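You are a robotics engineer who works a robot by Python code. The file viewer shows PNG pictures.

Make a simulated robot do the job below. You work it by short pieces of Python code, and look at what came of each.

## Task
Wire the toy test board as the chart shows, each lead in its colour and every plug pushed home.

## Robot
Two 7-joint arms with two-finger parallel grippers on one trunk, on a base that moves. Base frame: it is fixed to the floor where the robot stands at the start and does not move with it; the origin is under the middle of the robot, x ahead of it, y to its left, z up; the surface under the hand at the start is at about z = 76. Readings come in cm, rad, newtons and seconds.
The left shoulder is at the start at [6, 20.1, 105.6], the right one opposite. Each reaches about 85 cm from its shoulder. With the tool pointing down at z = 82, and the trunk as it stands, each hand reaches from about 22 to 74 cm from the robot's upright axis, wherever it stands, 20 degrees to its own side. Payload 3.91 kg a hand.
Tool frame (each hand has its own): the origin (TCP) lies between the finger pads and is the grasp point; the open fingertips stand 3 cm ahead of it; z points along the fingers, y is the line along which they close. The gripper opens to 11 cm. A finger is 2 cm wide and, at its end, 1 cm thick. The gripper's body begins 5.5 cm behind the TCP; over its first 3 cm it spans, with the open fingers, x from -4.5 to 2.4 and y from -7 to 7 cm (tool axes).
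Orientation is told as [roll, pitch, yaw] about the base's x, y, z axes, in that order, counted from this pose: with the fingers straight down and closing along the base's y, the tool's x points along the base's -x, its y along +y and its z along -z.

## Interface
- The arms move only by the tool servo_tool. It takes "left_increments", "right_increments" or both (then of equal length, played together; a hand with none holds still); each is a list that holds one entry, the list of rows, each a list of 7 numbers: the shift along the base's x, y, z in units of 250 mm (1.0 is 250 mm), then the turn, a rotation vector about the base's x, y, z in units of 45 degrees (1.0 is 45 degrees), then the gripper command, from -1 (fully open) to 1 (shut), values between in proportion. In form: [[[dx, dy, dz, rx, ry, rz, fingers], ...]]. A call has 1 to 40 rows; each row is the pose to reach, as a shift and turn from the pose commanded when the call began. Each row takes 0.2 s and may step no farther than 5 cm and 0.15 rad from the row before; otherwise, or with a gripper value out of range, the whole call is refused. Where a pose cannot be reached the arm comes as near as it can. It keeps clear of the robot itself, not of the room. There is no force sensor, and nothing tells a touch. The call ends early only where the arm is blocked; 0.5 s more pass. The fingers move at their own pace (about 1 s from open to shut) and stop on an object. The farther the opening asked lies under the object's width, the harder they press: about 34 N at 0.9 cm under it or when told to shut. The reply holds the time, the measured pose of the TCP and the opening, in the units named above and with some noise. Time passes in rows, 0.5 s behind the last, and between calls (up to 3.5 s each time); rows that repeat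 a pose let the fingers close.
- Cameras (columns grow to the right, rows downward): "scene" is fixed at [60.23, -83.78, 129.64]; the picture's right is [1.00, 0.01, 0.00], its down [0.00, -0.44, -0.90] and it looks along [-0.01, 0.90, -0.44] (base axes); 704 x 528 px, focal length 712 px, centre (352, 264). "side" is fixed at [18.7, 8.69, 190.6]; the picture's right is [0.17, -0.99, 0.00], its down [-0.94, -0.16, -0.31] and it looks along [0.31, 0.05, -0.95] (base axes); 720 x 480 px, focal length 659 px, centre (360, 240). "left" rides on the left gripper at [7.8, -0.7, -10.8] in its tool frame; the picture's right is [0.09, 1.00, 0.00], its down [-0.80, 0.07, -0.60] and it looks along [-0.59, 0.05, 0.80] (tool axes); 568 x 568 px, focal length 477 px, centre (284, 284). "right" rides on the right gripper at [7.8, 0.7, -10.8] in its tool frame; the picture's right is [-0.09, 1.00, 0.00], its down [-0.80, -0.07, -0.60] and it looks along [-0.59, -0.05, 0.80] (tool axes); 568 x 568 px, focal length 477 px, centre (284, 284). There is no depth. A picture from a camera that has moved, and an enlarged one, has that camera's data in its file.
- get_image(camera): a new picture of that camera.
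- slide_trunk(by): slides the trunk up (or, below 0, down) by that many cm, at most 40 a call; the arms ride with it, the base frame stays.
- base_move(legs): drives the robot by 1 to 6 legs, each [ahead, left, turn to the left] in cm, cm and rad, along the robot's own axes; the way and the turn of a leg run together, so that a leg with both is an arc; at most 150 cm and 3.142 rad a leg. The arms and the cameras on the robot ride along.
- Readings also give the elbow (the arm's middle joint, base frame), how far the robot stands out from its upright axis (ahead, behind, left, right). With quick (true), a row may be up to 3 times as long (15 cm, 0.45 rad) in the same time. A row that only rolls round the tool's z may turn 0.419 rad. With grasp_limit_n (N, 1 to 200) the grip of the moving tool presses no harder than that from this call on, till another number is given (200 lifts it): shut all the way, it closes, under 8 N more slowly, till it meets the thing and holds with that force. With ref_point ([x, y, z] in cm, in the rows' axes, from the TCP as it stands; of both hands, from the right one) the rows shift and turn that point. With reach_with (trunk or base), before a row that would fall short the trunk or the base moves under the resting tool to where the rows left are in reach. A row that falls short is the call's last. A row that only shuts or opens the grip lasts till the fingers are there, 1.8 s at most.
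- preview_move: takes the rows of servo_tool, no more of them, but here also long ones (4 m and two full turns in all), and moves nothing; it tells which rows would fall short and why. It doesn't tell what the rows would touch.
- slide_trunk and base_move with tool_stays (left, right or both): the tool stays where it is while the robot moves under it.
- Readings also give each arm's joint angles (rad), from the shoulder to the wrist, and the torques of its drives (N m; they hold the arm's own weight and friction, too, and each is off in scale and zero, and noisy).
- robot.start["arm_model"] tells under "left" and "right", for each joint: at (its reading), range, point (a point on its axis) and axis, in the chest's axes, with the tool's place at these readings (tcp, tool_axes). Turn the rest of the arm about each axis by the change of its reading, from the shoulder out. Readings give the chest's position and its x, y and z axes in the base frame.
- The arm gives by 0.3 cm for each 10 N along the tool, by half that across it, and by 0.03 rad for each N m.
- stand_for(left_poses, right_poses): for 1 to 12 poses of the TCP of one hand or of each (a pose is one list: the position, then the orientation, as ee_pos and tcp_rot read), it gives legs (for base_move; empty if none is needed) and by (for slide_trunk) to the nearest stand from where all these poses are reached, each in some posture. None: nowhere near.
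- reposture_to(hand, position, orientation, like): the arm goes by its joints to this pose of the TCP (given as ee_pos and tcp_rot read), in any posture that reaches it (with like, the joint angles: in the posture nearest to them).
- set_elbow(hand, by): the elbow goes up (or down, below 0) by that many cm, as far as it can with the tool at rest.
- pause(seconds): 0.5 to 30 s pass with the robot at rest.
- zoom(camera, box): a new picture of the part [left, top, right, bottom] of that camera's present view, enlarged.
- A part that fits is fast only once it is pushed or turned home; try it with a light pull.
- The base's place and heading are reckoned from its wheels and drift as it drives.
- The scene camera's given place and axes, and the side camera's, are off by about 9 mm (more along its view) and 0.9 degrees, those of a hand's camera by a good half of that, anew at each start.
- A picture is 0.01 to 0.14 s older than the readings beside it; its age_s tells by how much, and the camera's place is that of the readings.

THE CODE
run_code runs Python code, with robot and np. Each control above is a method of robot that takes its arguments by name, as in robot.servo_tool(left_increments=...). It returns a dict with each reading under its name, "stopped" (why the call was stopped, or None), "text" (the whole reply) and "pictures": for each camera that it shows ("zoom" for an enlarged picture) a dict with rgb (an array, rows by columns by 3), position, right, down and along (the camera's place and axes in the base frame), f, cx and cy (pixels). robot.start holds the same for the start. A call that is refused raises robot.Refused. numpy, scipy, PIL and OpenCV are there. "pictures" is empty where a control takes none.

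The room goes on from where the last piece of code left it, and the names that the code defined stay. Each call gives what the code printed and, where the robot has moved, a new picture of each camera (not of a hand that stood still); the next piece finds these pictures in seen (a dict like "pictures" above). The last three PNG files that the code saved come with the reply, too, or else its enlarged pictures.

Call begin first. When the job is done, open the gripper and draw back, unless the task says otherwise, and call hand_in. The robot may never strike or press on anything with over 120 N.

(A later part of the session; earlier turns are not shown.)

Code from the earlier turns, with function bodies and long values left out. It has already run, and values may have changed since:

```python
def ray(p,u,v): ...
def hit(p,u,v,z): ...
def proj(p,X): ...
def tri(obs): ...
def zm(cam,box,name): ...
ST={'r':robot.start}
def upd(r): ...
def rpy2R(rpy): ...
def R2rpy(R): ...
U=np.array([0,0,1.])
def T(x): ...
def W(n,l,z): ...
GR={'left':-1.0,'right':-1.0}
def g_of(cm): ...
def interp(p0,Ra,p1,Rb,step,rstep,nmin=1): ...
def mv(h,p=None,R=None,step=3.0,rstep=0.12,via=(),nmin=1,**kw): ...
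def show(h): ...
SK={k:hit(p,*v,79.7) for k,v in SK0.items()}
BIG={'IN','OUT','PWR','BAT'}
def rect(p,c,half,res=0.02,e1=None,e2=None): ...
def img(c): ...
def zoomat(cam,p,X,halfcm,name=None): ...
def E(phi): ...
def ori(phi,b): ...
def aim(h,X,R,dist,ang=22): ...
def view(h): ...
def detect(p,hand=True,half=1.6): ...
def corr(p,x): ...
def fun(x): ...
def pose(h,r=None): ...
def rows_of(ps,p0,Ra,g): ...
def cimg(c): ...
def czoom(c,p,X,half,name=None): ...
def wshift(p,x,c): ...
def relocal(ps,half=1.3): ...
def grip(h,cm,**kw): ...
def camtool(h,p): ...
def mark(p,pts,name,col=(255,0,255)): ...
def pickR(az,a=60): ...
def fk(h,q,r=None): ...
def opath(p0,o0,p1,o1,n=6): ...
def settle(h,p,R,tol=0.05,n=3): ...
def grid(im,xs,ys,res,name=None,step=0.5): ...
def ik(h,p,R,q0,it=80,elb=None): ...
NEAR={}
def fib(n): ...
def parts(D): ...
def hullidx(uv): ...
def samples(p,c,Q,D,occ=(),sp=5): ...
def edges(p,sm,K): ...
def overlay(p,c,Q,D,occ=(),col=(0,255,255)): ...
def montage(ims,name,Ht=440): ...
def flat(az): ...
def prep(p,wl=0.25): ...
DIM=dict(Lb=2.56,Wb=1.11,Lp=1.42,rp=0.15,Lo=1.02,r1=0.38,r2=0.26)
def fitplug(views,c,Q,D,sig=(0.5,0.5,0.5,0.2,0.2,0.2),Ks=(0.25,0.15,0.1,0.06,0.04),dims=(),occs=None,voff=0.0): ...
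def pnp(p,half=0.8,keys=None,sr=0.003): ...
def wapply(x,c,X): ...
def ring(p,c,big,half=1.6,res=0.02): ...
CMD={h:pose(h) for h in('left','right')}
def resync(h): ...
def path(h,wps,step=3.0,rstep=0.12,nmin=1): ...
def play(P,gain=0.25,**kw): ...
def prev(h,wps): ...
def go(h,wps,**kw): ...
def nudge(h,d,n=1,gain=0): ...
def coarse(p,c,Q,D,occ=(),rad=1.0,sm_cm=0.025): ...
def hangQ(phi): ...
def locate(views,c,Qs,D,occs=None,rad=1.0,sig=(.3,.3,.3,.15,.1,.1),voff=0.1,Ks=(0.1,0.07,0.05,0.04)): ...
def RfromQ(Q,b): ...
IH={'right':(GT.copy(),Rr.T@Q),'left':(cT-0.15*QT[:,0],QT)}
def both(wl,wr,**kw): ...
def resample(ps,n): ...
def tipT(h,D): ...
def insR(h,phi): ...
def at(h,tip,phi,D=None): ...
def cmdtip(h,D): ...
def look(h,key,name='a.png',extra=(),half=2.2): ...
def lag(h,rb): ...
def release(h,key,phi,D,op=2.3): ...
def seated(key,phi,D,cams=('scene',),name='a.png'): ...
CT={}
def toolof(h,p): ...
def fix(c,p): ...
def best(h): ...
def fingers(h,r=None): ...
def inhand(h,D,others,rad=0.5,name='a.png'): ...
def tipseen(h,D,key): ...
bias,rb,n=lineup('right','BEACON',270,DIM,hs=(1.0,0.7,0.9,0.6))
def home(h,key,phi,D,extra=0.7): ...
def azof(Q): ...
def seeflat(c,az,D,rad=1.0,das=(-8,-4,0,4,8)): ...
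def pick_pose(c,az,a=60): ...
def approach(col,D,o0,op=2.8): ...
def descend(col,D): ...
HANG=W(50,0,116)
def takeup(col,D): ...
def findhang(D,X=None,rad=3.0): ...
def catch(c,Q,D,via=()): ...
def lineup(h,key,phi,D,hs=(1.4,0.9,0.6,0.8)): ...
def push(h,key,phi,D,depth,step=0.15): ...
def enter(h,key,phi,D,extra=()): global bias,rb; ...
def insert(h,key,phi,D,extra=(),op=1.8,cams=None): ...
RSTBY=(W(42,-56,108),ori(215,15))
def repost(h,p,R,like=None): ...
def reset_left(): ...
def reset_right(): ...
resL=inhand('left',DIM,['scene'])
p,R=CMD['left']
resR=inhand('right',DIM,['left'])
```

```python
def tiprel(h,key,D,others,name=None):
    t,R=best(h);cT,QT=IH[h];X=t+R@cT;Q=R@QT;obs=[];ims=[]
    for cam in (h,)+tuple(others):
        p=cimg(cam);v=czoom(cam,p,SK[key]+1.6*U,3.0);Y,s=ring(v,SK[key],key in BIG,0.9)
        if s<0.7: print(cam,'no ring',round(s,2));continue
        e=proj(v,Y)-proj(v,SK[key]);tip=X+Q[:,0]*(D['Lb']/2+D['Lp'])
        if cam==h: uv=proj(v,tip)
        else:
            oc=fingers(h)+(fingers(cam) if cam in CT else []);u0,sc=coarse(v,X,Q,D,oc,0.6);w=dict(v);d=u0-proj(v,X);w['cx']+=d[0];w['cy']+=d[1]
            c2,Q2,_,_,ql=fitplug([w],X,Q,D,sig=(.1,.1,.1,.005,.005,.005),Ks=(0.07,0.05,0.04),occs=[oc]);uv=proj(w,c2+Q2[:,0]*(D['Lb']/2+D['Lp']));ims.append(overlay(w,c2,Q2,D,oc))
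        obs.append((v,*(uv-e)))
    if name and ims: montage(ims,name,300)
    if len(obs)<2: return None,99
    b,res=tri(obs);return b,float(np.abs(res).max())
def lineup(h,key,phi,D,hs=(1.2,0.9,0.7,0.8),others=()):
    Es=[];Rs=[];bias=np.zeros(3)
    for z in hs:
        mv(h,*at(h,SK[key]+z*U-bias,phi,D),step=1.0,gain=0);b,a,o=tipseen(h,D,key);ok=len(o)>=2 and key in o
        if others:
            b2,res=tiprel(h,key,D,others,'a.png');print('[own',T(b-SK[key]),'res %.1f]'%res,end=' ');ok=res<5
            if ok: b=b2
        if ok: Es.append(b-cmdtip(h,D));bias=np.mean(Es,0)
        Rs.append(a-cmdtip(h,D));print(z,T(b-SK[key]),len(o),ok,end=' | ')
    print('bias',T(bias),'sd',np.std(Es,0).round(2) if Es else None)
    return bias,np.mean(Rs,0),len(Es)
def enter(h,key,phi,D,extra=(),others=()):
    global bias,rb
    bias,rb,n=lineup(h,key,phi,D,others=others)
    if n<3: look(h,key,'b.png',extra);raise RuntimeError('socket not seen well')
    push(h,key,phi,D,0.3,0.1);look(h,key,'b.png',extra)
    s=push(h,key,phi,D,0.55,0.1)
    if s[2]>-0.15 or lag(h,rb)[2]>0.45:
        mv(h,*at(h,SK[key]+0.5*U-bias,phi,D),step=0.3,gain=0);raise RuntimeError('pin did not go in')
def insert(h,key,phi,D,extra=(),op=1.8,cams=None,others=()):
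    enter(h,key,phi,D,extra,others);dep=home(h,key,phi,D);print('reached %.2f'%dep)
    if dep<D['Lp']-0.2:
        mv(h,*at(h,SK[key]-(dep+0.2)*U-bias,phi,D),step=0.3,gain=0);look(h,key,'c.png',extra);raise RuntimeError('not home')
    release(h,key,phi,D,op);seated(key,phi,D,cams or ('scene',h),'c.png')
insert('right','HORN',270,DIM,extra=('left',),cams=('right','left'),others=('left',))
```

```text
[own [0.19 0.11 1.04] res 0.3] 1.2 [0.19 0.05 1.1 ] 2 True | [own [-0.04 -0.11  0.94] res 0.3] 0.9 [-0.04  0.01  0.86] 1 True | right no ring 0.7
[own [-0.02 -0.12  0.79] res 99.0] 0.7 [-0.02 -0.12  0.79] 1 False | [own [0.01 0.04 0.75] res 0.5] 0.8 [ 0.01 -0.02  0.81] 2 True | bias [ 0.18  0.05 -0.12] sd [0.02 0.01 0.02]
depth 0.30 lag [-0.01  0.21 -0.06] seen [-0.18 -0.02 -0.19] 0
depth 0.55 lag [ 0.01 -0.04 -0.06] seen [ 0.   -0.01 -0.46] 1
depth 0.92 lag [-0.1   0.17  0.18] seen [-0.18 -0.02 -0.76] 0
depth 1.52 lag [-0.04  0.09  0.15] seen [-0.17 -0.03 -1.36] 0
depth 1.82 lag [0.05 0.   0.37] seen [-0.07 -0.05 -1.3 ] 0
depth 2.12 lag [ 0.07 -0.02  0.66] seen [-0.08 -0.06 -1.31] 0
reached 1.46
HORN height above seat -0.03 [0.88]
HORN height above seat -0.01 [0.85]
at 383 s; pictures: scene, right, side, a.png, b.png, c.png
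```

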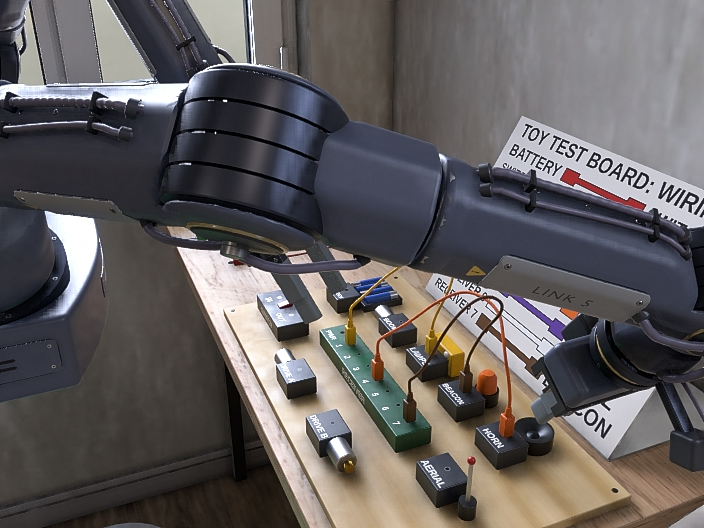

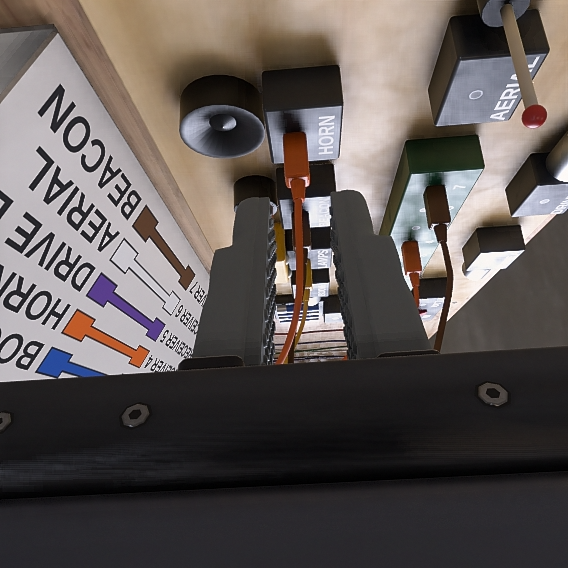

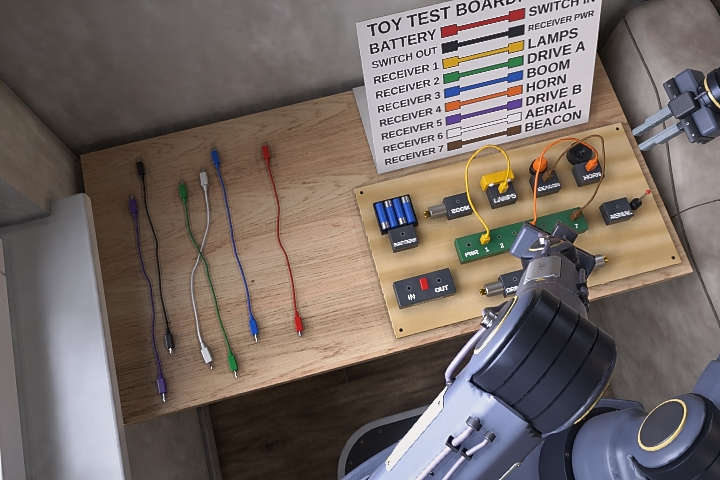

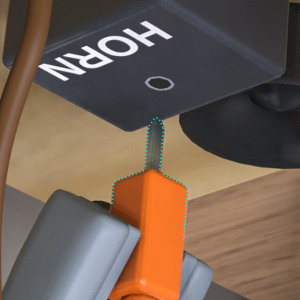

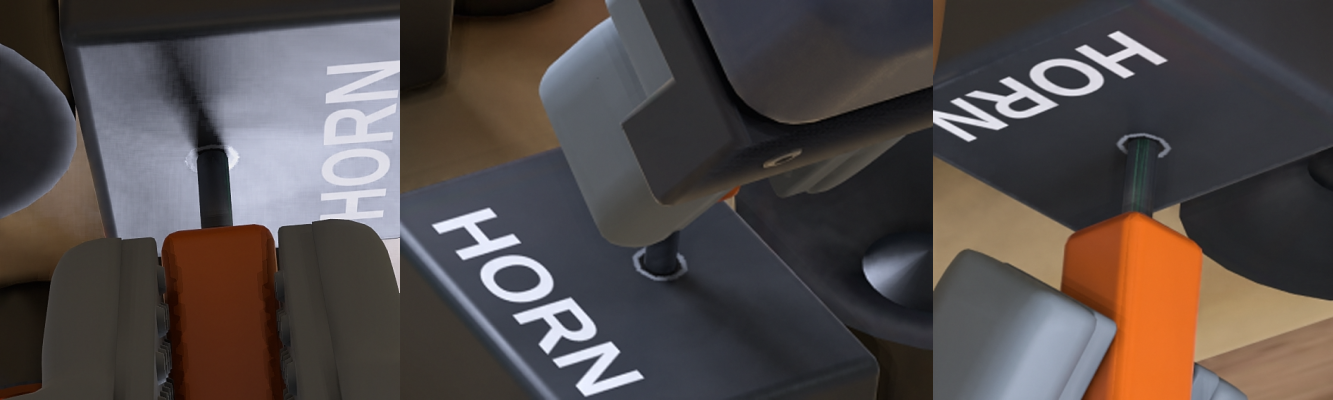

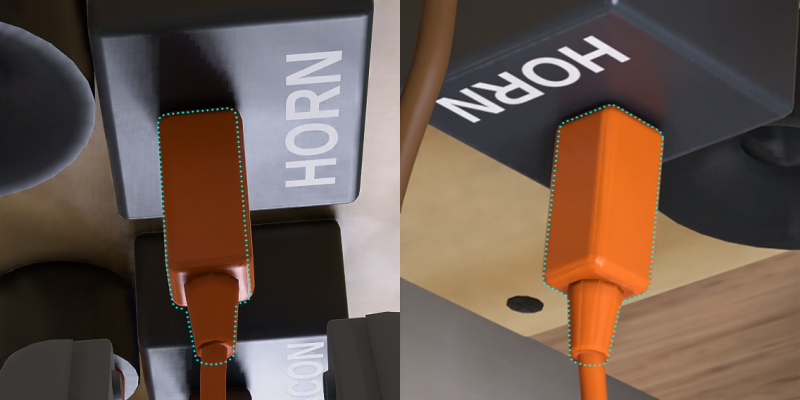

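```python
p,R=CMD['left'];GR['left']=g_of(2.6);go('left',[(p+W(-3,2,8),ori(140,25)),(W(42,-14,105),ori(165,8)),(W(45,0,105),ori(176,0))],step=2.5);show('left')
p,R=CMD['right'];go('right',[(p+W(-1,-3,8),R),(W(50,-62,108),ori(245,20)),RSTBY],step=2.5);show('right')
if ST['r']['left_joint angles'][2]<-0.2: reset_left()
if ST['r']['right_joint angles'][2]<-0.2: reset_right()
im1=approach('blue',DIM,(176,0),op=2.6)
im=takeup('blue',DIM);c,Q,ims=findhang(DIM);montage([im]+ims,'a.png',300)
```

```text
left T [4.4820e+01 3.0000e-02 1.0498e+02] z [ 0.   -0.01 -1.  ] x [-1.    0.07 -0.  ] open 2.63 q [-0.386, 0.382, -0.18, 1.932, -0.335, 0.934, 0.351] elb [ 22.01  10.71 144.03]
right T [ 42.06 -56.06 108.12] z [ 0.21  0.14 -0.97] x [-0.79 -0.55 -0.26] open 1.78 q [1.218, 0.112, 0.721, 1.869, -0.178, 0.909, -1.059] elb [ 11.99 -50.77 143.55]
left T [48.83 13.06 81.21] z [-0.87  0.04 -0.5 ] x [-0.5   0.02  0.87] open 2.63 q [0.162, 1.525, -0.255, 0.73, -0.246, 1.874, -0.106] elb [ 43.43  10.   112.46]
plug [46.21 13.56 76.55] 180.4 ([0.69], [0.74])
plug [46.25 13.42 76.55] 180.0 ([0.73], [0.64])
opening 1.08
opening 1.08
hanging [50.09 -4.99 85.89] phi 268 axis [-0.    0.05 -1.  ] ([0.7, 0.68], [0.86, 0.86], [array([-0.1,  0. ]), array([-0. , -0.1])])
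at 423 s; pictures: scene, right, left, side, a.png
```

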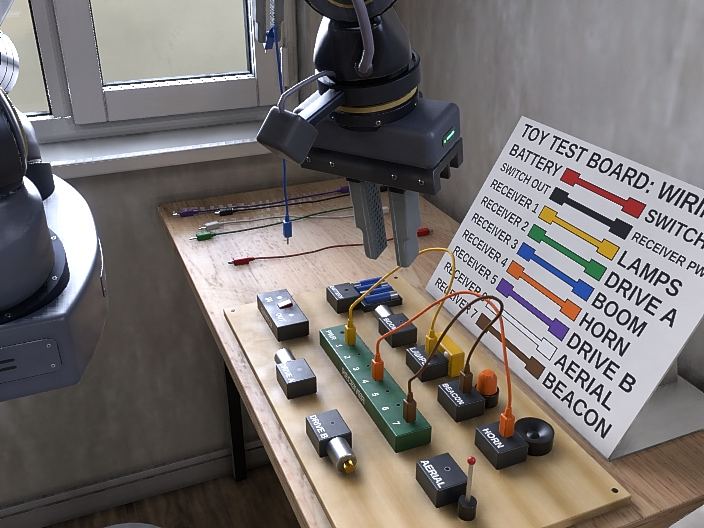

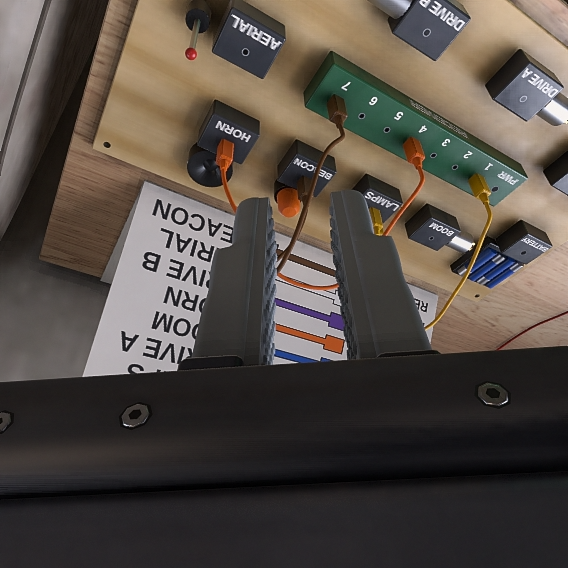

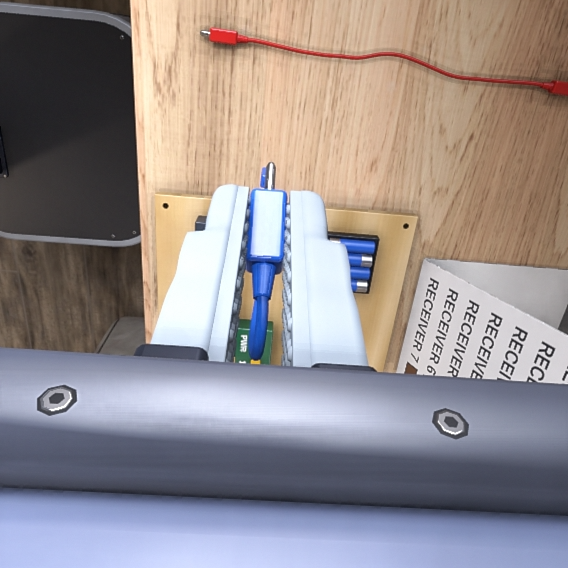

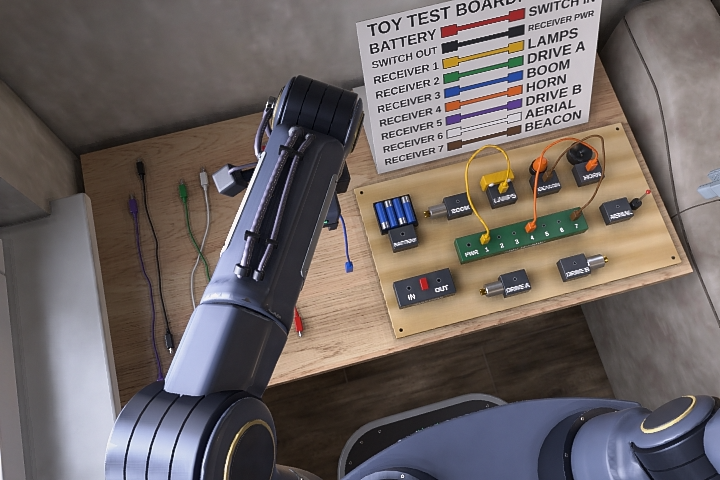

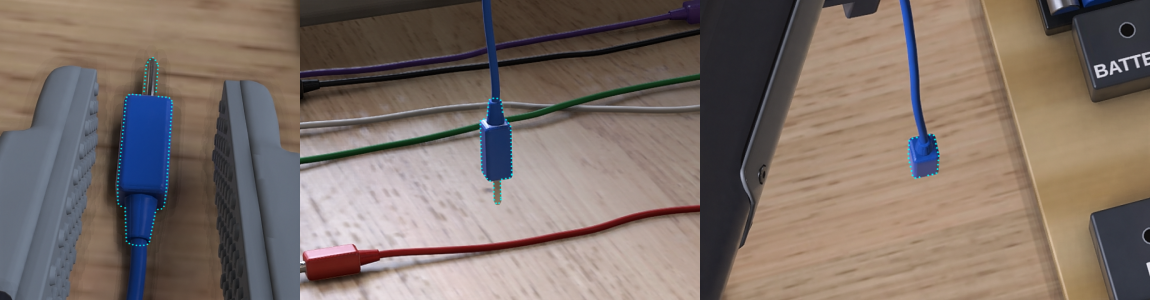

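```python
ims=catch(c,Q,DIM,via=[(W(44,-32,108),ori(250,25))])
both([(W(50,-2,114),ori(90,0)),at('left',W(51,-6,104),90),at('left',W(55,-15,100),90),at('left',W(57,-22,96),90),at('left',W(58,-25,89),90),at('left',SK['BOOM']+W(0,0.5,3),90)],
     [at('right',W(50,-11,92),265),at('right',W(48,-23,99),245),at('right',W(46,-33,98),205),at('right',W(46,-35,94),185),at('right',W(48.5,-35.2,88),180),at('right',SK['R3']+W(-0.3,0,4),180)],step=2,rstep=0.1)
show('left');show('right')
resR=inhand('right',DIM,['scene'],name='b.png');resL=inhand('left',DIM,['scene'])
```

```text
right T [49.86 -9.67 87.89] z [ 0.02  0.58 -0.81] x [-0.04 -0.81 -0.59] open 2.98 q [0.133, 1.154, 0.525, 1.728, -0.682, 0.33, -0.792] elb [ 41.14 -44.4  124.55]
hanging [49.84 -5.   85.93] shift [-0.25 -0.01  0.03] ([0.71, 0.78], [0.73, 0.88], [array([-8.2,  3.2]), array([1.9, 5.6])])
opening 1.09
left T [ 58.43 -25.12  87.44] z [ 0.   -0.5  -0.86] x [-0.    0.86 -0.5 ] open 1.08 q [-0.183, 1.244, 0.222, 1.272, -0.068, 0.588, -1.267] elb [ 41.68   2.67 125.2 ]
right T [ 47.89 -35.13  88.46] z [ 0.54 -0.   -0.84] x [-0.84 -0.01 -0.54] open 1.09 q [-0.686, 1.07, -0.869, 2.285, -0.457, -0.585, 0.714] elb [ 33.74 -23.61 134.74]
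right pnp 6 [ 0.15  0.04 -0.04] c [-0.295  0.008  2.806] axis [ 0.554 -0.005  0.832] b 33.7 tip [ 1.2  -0.01  5.05] ([0.64, 0.57], [0.78, 0.77], [array([0.5, 1.1]), array([-0.2,  0.9])])
left pnp 4 [ 0.01  0.21 -0.05] c [-0.587  0.1    2.939] axis [ 0.536 -0.009  0.844] b 32.4 tip [0.86 0.08 5.22] ([0.63, 0.67], [0.83, 0.86], [array([1.2, 0.7]), array([-1.1,  0.5])])
at 439 s; pictures: scene, right, left, side, b.png, a.png
```

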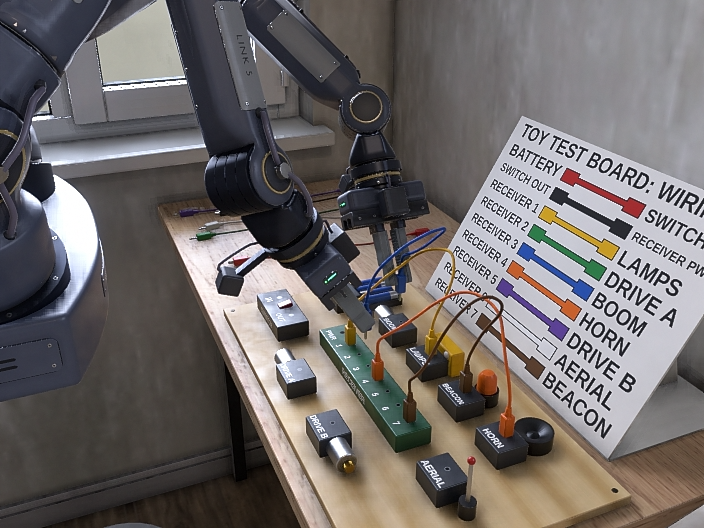

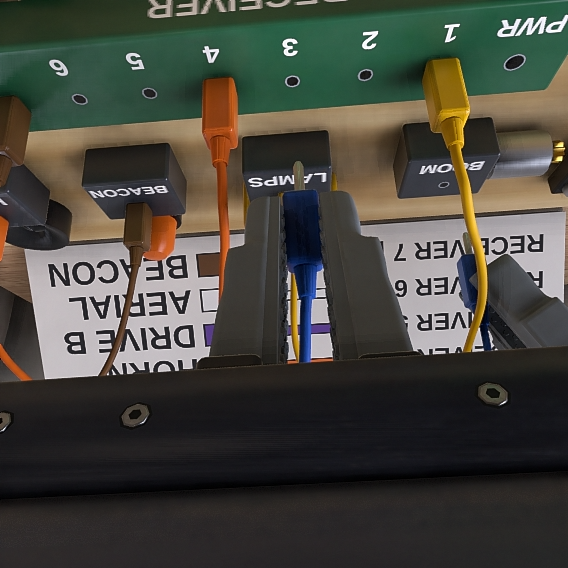

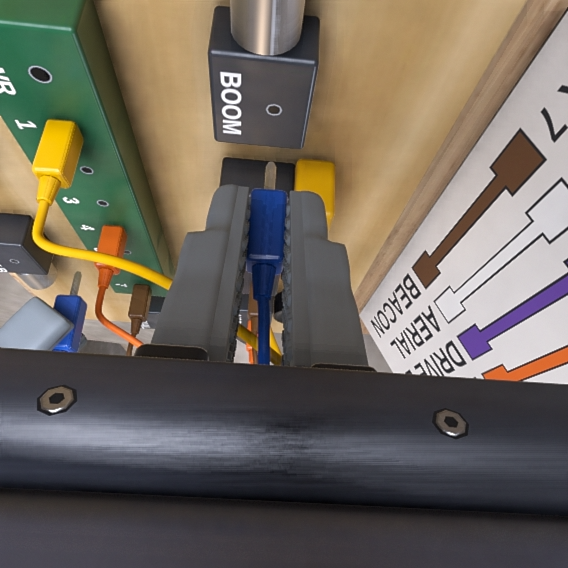

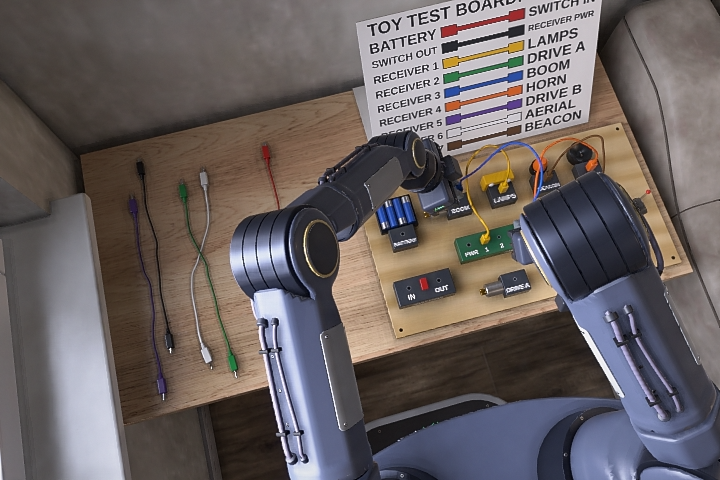

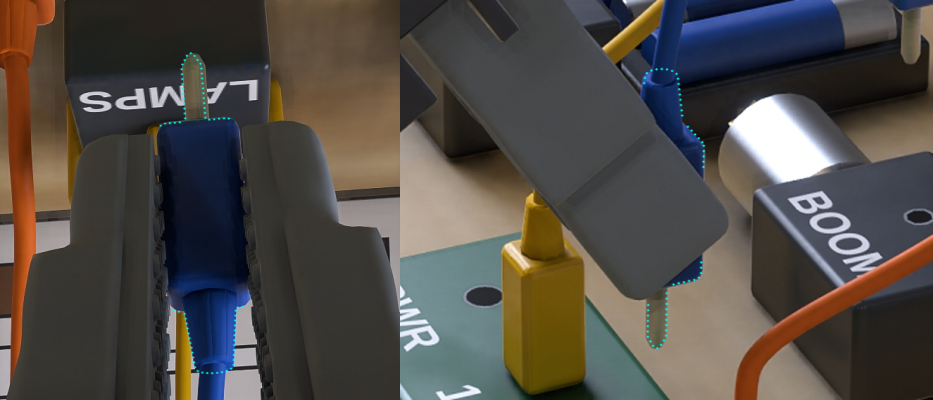

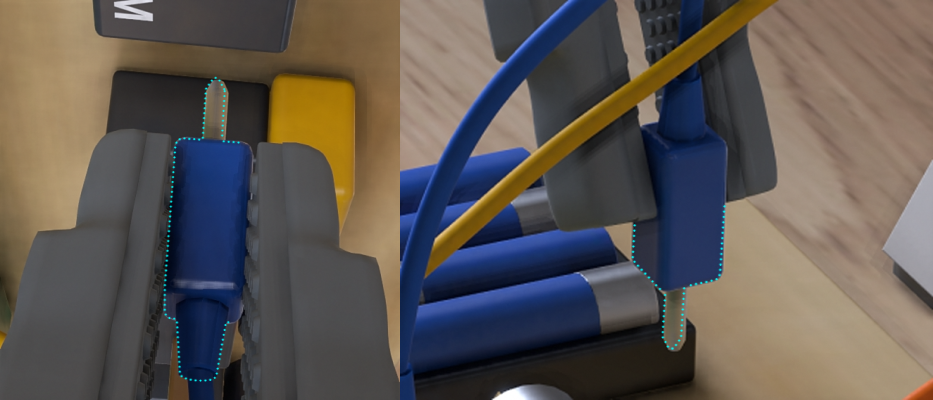

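```python
IH['left']=resL;IH['right']=resR
insert('left','BOOM',90,DIM)
p,R=CMD['left'];go('left',[(p+W(-2,5,7),R),(W(50,-4,105),ori(135,12))],step=2.5);show('left')
```

```text
1.2 [0.13 0.25 1.19] 4 True | 0.9 [-0.04 -0.01  0.88] 4 True | 0.7 [-0.04 -0.    0.69] 4 True | 0.8 [ 0.02 -0.08  0.73] 3 True | bias [ 0.1   0.22 -0.04] sd [0.03 0.03 0.03]
depth 0.30 lag [0.02 0.02 0.09] seen [-0.01 -0.05 -0.13] 3
depth 0.55 lag [-0.    0.15  0.09] seen [-0.02  0.09 -0.44] 2
depth 0.92 lag [0.02 0.03 0.16] seen [-0.04  0.07 -0.76] 2
depth 1.52 lag [-0.11  0.08  0.33] seen [-0.04  0.08 -1.17] 2
depth 1.82 lag [-0.03  0.04  0.4 ] seen [-0.05  0.05 -1.41] 2
depth 2.12 lag [-0.02  0.05  0.69] seen [-0.09 -0.09 -1.49] 1
reached 1.43
BOOM height above seat 0.04 [0.84]
BOOM height above seat 0.04 [0.35]
left T [ 50.04  -3.83 105.01] z [ 0.15 -0.15 -0.98] x [-0.69  0.69 -0.21] open 1.76 q [-0.415, 0.459, -0.211, 1.854, -0.194, 0.747, -0.45] elb [ 23.94   9.18 143.44]
at 455 s; pictures: scene, left, side, b.png, c.png
```

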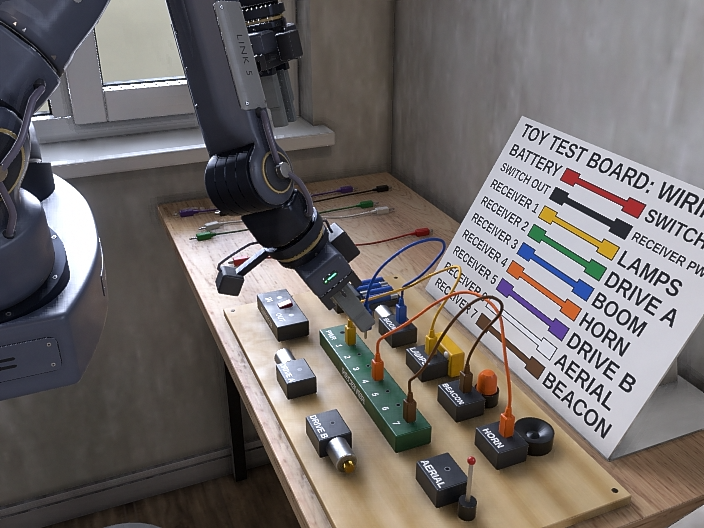

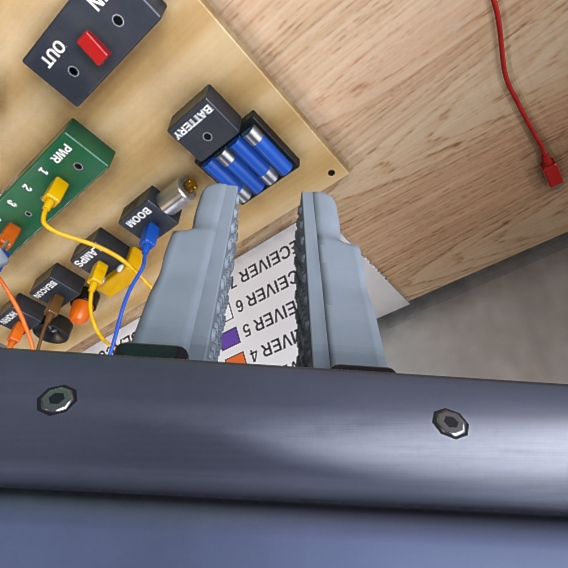

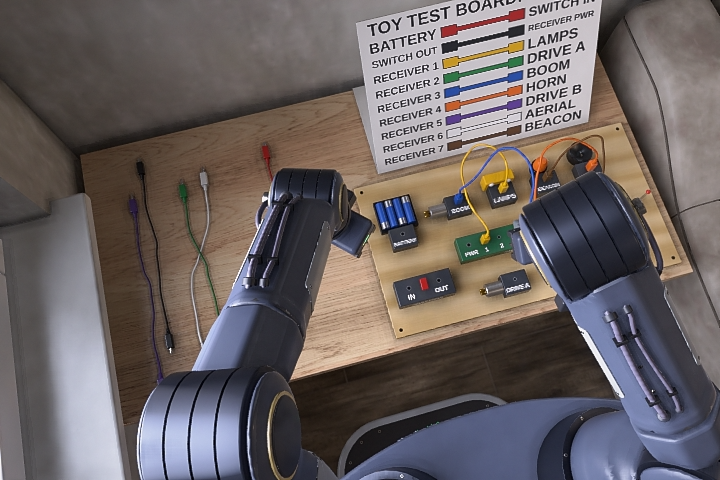

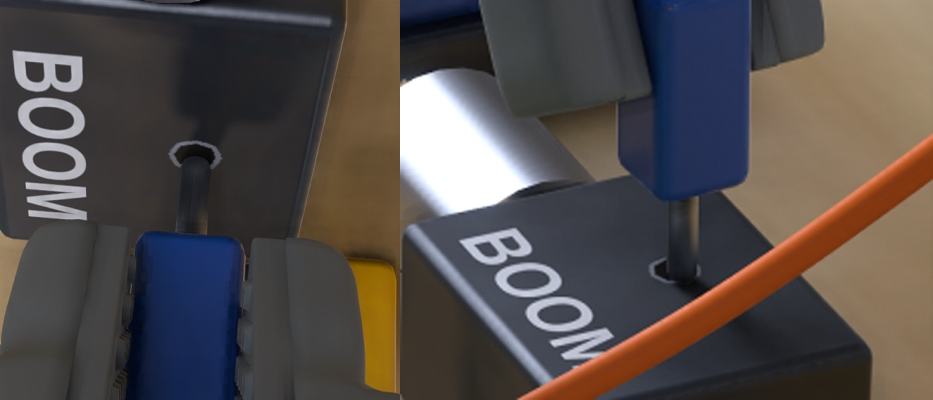

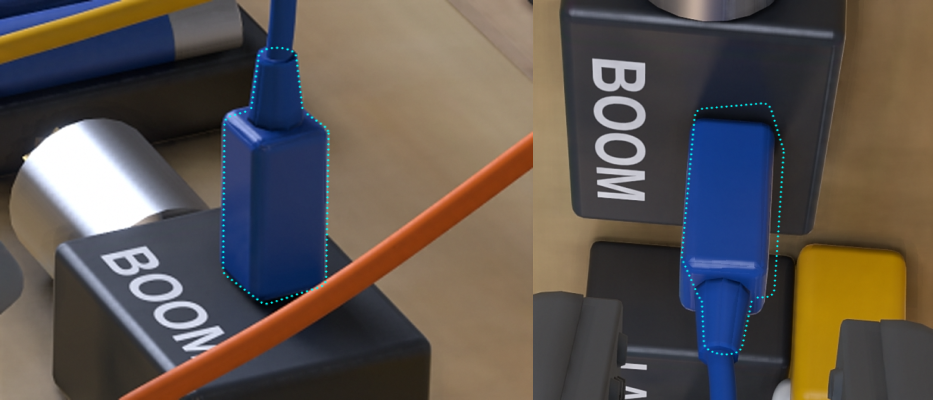

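```python
assert ST['r']['left_opening']>1.5 and pose('left')[0][2]>100
insert('right','R3',180,DIM);show('right')
```

```text
1.2 [0.11 0.09 1.06] 5 True | 0.9 [ 0.   -0.03  0.98] 5 True | 0.7 [ 0.   -0.04  0.72] 5 True | 0.8 [-0.07 -0.07  0.85] 5 True | bias [ 0.1   0.05 -0.08] sd [0.02 0.04 0.04]
depth 0.30 lag [-0.02 -0.02  0.06] seen [-0.   -0.04 -0.28] 4
depth 0.55 lag [0.03 0.04 0.11] seen [ 0.   -0.04 -0.47] 4
depth 0.92 lag [ 0.11 -0.03  0.22] seen [-0.01 -0.04 -0.79] 4
depth 1.52 lag [ 0.02 -0.11  0.11] seen [-0.01 -0.04 -1.33] 4
depth 1.82 lag [-0.01 -0.07  0.33] seen [-0.01 -0.04 -1.41] 4
depth 2.12 lag [-0.04 -0.05  0.61] seen [ 0.   -0.03 -1.42] 4
reached 1.51
R3 height above seat -0.02 [0.82]
R3 height above seat -0.01 [0.82]
right T [ 42.18 -34.96  90.07] z [ 0.55  0.   -0.83] x [-0.83  0.   -0.55] open 1.78 q [-0.766, 1.068, -0.913, 2.48, -0.394, -0.737, 0.675] elb [ 31.87 -21.98 135.4 ]
at 469 s; pictures: scene, right, side, b.png, c.png
```

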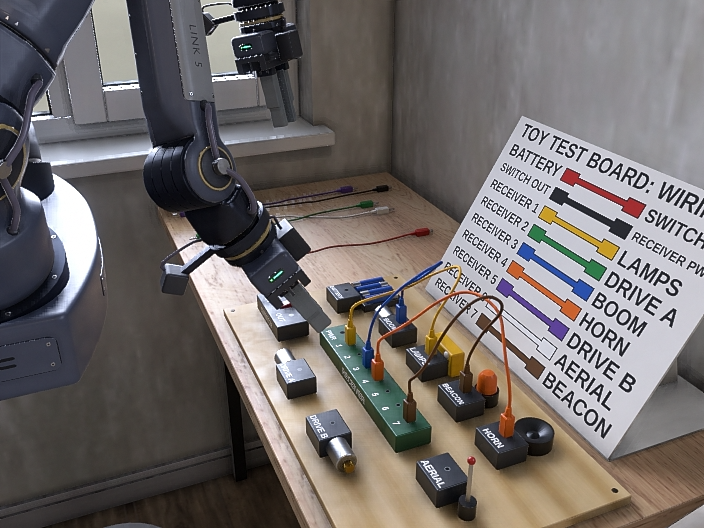

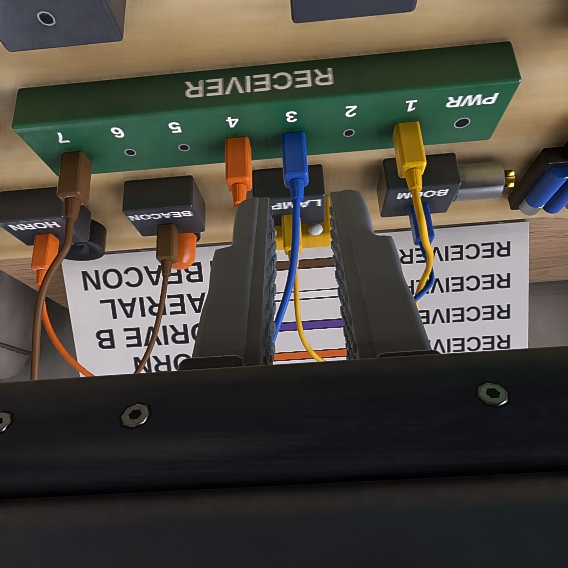

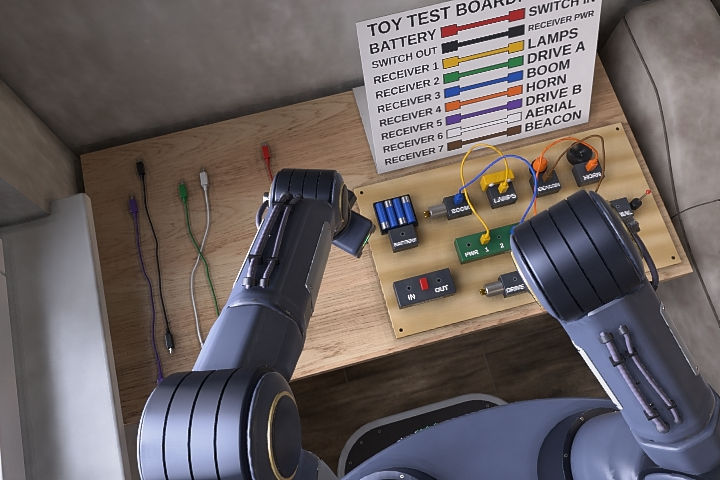

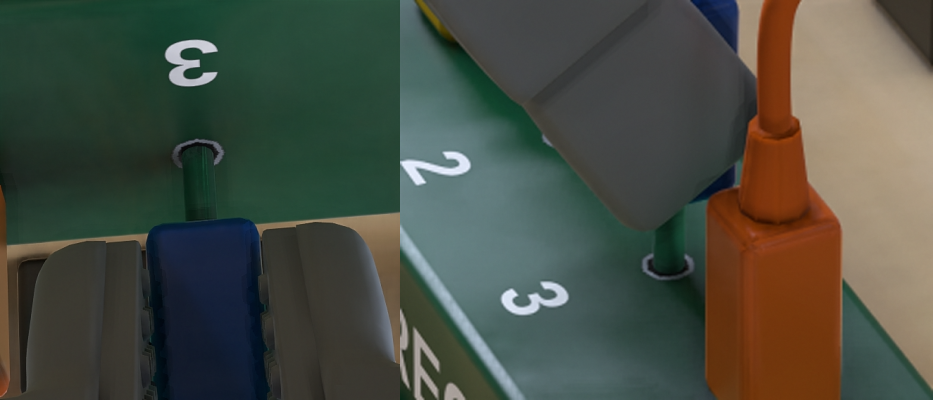

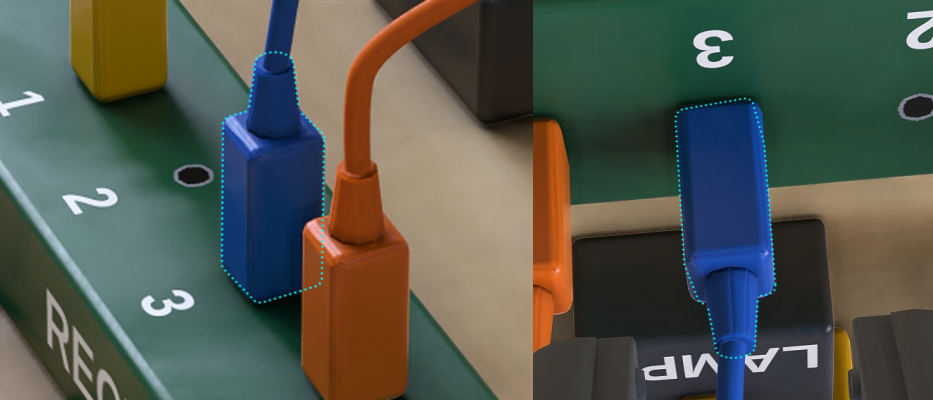

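```python
def takeup(col,D,n3=56):
    im=descend(col,D);grip('left',0);r=upd(robot.pause(seconds=0.5));print('opening',r['left_opening'])
    if not 0.95<r['left_opening']<1.25: montage([im],'a.png');raise RuntimeError('grip')
    c,az=NEAR[col];p0=CMD['left'][0];l=T(p0)[1];p1=p0+3*U;p2=W(T(p0)[0]+3,l,92);p3=W(n3,l,106);p4=W(n3-1,l,116)
    wps=[(p1,None)]+opath(p1,(az,-60),p2,(az,-42),3)+opath(p2,(az,-42),p3,(az,-5),4)+[(p4,None)]+opath(p4,(az,-5),HANG,(90,-10),4)
    go('left',wps,step=1.2,rstep=0.08);upd(robot.pause(seconds=15));print('opening',ST['r']['left_opening']);return im
def park_right():
    p,R=CMD['right'];go('right',[(p+W(-1,0,9),None),(W(41,-47,107),ori(195,18)),RSTBY],step=2.5);show('right')
    if ST['r']['right_joint angles'][2]<0.1 or ST['r']['right_joint angles'][5]<0: reset_right()
park_right();reset_left()
im1=approach('green',DIM,(176,0),op=2.6)
im=takeup('green',DIM,58);c,Q,ims=findhang(DIM);montage([im]+ims,'a.png',300)
```

```text
right T [ 42.09 -55.78 107.95] z [ 0.21  0.15 -0.97] x [-0.79 -0.55 -0.26] open 1.78 q [-0.241, 0.122, -0.859, 1.876, 0.068, 0.894, -1.279] elb [ 14.59 -46.88 144.78]
right T [ 42.05 -56.07 108.01] z [ 0.21  0.15 -0.97] x [-0.79 -0.55 -0.26] open 1.78 q [1.084, 0.098, 0.565, 1.873, -0.138, 0.904, -1.1] elb [ 12.03 -49.86 143.87]
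left T [ 4.5080e+01 -2.0000e-02  1.0496e+02] z [-0.  0. -1.] x [-1.    0.07  0.  ] open 1.76 q [-0.016, 0.401, 0.279, 1.923, -0.536, 1.004, 0.531] elb [ 23.44  14.7  142.54]
left T [43.6  18.22 81.52] z [-0.86 -0.03 -0.5 ] x [-0.5  -0.02  0.87] open 2.57 q [0.374, 1.358, -0.019, 0.997, -0.473, 1.758, 0.003] elb [ 40.99  18.03 115.68]
plug [41.24 18.22 76.55] 183.0 ([0.61], [0.75])
plug [41.19 18.27 76.55] 183.0 ([0.71], [0.74])
opening 1.06
opening 1.06
hanging [50.25 -4.98 85.71] phi 274 axis [ 0.    0.01 -1.  ] ([0.73, 0.75], [0.84, 0.92], [array([-0.2,  0.1]), array([-0. , -0.2])])
at 516 s; pictures: scene, right, left, side, a.png
```

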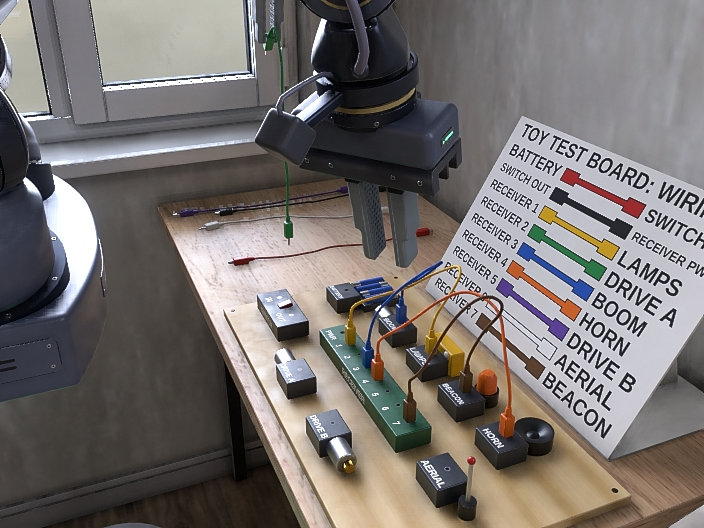

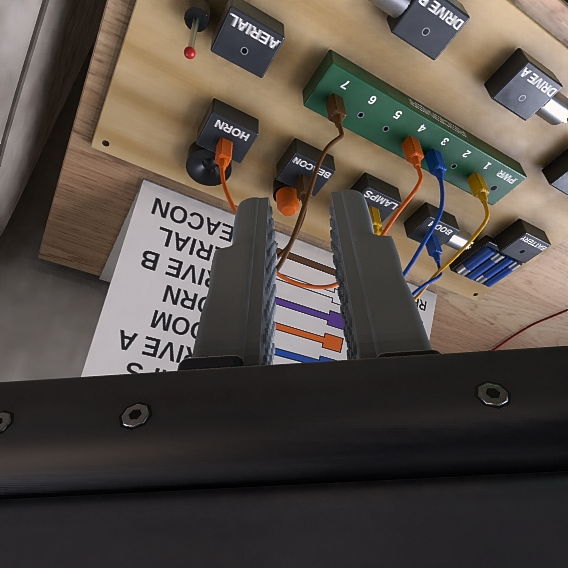

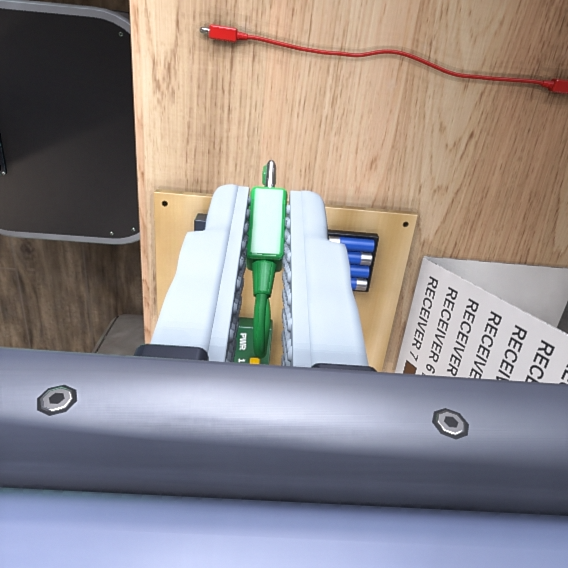

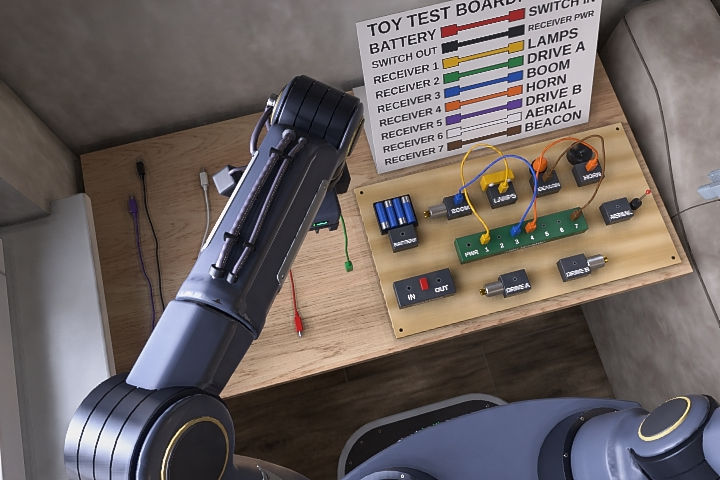

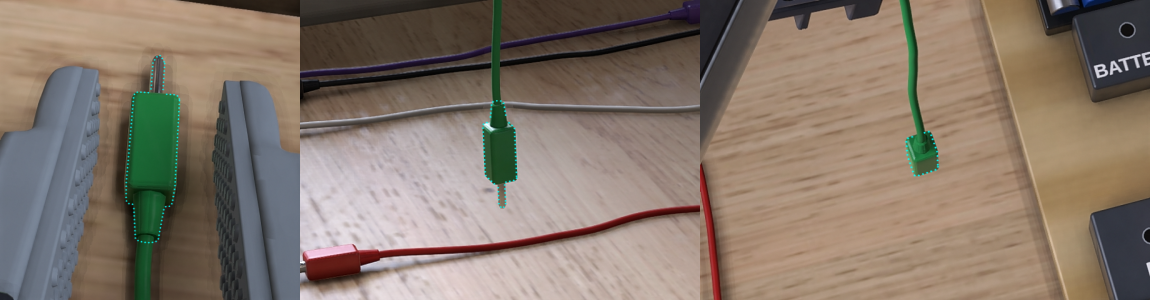

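```python
ims=catch(c,Q,DIM,via=[(W(44,-32,108),ori(250,25))])
both([(W(50,-2,114),ori(90,0)),at('left',W(50,-6,104),90),at('left',W(50,-12,99),90),at('left',W(50,-15,95),90),at('left',W(50,-16,91),90),at('left',W(50,-16,89),90)],
     [at('right',W(50,-11,92),265),at('right',W(47,-22,98),245),at('right',W(45,-31,97),205),at('right',W(45,-32.4,93),185),at('right',W(48,-32.4,88),180),at('right',SK['R2']+W(-0.3,0,4.5),180)],step=2,rstep=0.1)
show('left');show('right')
resR=inhand('right',DIM,['scene'])
```

```text
right T [50.46 -9.14 87.8 ] z [-0.03  0.54 -0.84] x [ 0.05 -0.84 -0.55] open 2.98 q [0.112, 1.178, 0.543, 1.651, -0.648, 0.457, -0.908] elb [ 41.63 -43.55 123.7 ]
hanging [50.01 -5.01 85.79] shift [-0.24 -0.03  0.07] ([0.73, 0.76], [0.75, 0.88], [array([-7.9,  3. ]), array([2.4, 5.2])])
opening 1.12
left T [ 49.95 -14.    94.  ] z [-0.01 -0.5  -0.87] x [-0.    0.87 -0.5 ] open 1.06 q [0.164, 0.885, 0.475, 1.796, -0.377, 0.532, -1.101] elb [ 36.    15.57 131.66]
right T [ 48.05 -32.51  89.04] z [ 0.54 -0.   -0.84] x [-0.84  0.   -0.54] open 1.12 q [-0.642, 0.967, -0.693, 2.274, -0.171, -0.471, 0.419] elb [ 32.66 -26.65 136.58]
right pnp 4 [ 0.25 -0.02 -0.11] c [-0.354  0.015  2.897] axis [ 0.553 -0.001  0.833] b 33.6 tip [1.14 0.01 5.15] ([0.64, 0.57], [0.7, 0.71], [array([0.6, 1.3]), array([-0.3,  1.1])])
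at 533 s; pictures: scene, right, left, side, a.png
```

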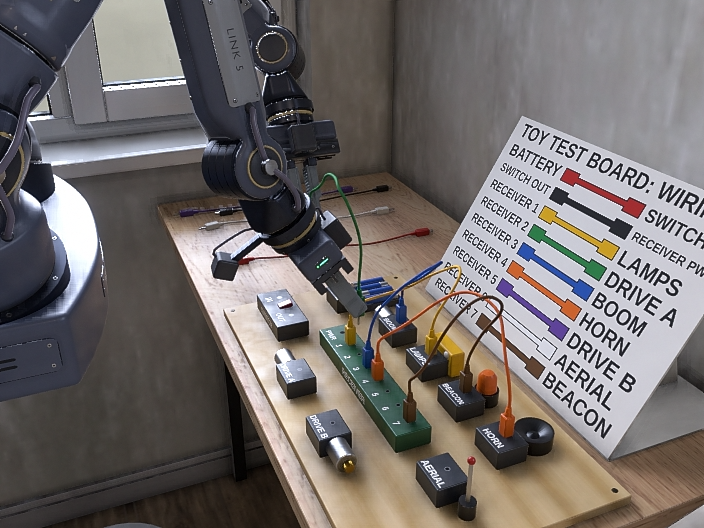

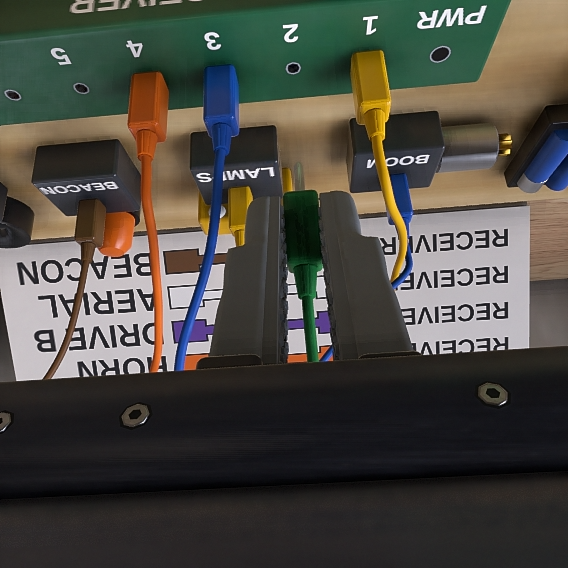

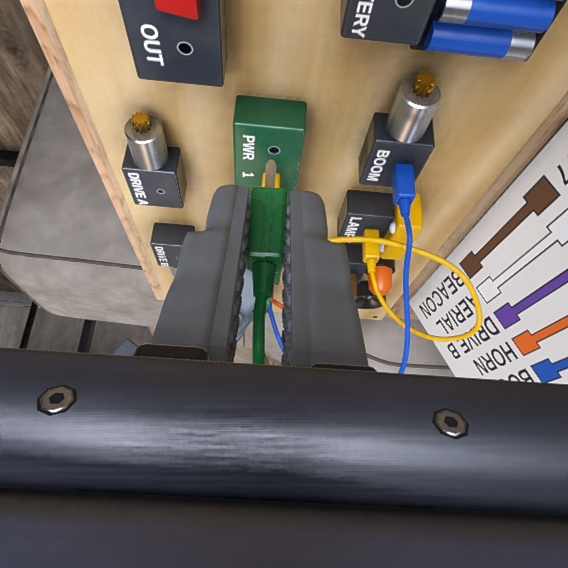

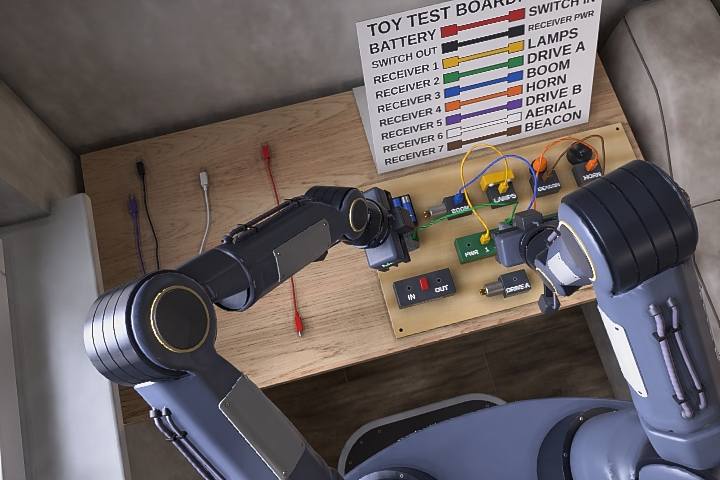

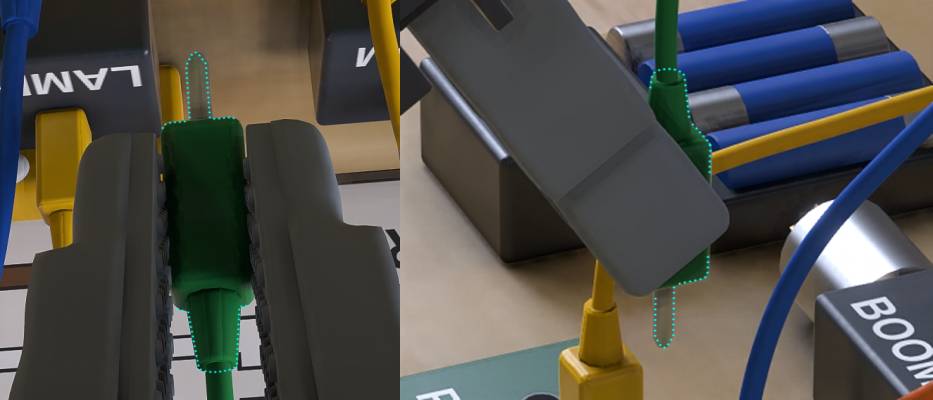

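```python
IH['right']=resR
insert('right','R2',180,DIM,op=1.7);park_right()
go('left',[at('left',W(44,-24,87),110),at('left',SK['DA']+3*U,125)],step=1.5,rstep=0.1);show('left')
resL=inhand('left',DIM,['scene'])
```

```text
1.2 [ 0.19 -0.04  1.09] 3 True | 0.9 [0.02 0.04 0.98] 3 True | 0.7 [0.06 0.04 0.68] 3 True | 0.8 [0.03 0.02 0.81] 3 True | bias [ 0.23  0.   -0.08] sd [0.02 0.03 0.03]
depth 0.30 lag [-0.1  -0.05  0.04] seen [-0.08  0.   -0.17] 2
depth 0.55 lag [ 0.07 -0.06  0.19] seen [ 0.01 -0.02 -0.43] 3
depth 0.92 lag [ 0.05 -0.    0.21] seen [ 0.01 -0.02 -0.75] 2
depth 1.52 lag [-0.04  0.1   0.35] seen [ 0.01 -0.02 -1.21] 2
depth 1.82 lag [0.01 0.06 0.32] seen [ 0.01 -0.02 -1.42] 2
depth 2.12 lag [-0.01  0.06  0.62] seen [ 0.02 -0.02 -1.42] 2
reached 1.50
R2 height above seat -0.02 [0.68]
R2 height above seat -0.01 [0.75]
right T [ 42.15 -56.14 107.99] z [ 0.21  0.15 -0.97] x [-0.79 -0.55 -0.26] open 1.68 q [-1.384, -0.363, -1.669, 1.869, -0.564, 1.014, -0.731] elb [  8.42 -57.52 138.65]
right T [ 42.06 -56.06 107.98] z [ 0.21  0.15 -0.97] x [-0.79 -0.56 -0.26] open 1.68 q [1.038, 0.094, 0.52, 1.871, -0.138, 0.909, -1.103] elb [ 12.2  -50.03 143.7 ]
left T [ 41.11 -31.16  87.4 ] z [ 0.29 -0.41 -0.87] x [-0.5   0.71 -0.5 ] open 1.06 q [-0.871, 1.134, -0.145, 1.913, 0.11, -0.166, -0.304] elb [ 30.38 -12.7  134.26]
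left pnp 3 [ 0.06  0.04 -0.11] c [-0.553  0.11   3.024] axis [0.506 0.001 0.862] b 30.4 tip [0.81 0.11 5.35] ([0.59, 0.72], [0.83, 0.9], [array([0.6, 0.7]), array([-0.5,  0.6])])
at 559 s; pictures: scene, right, left, side, b.png, c.png, a.png
```

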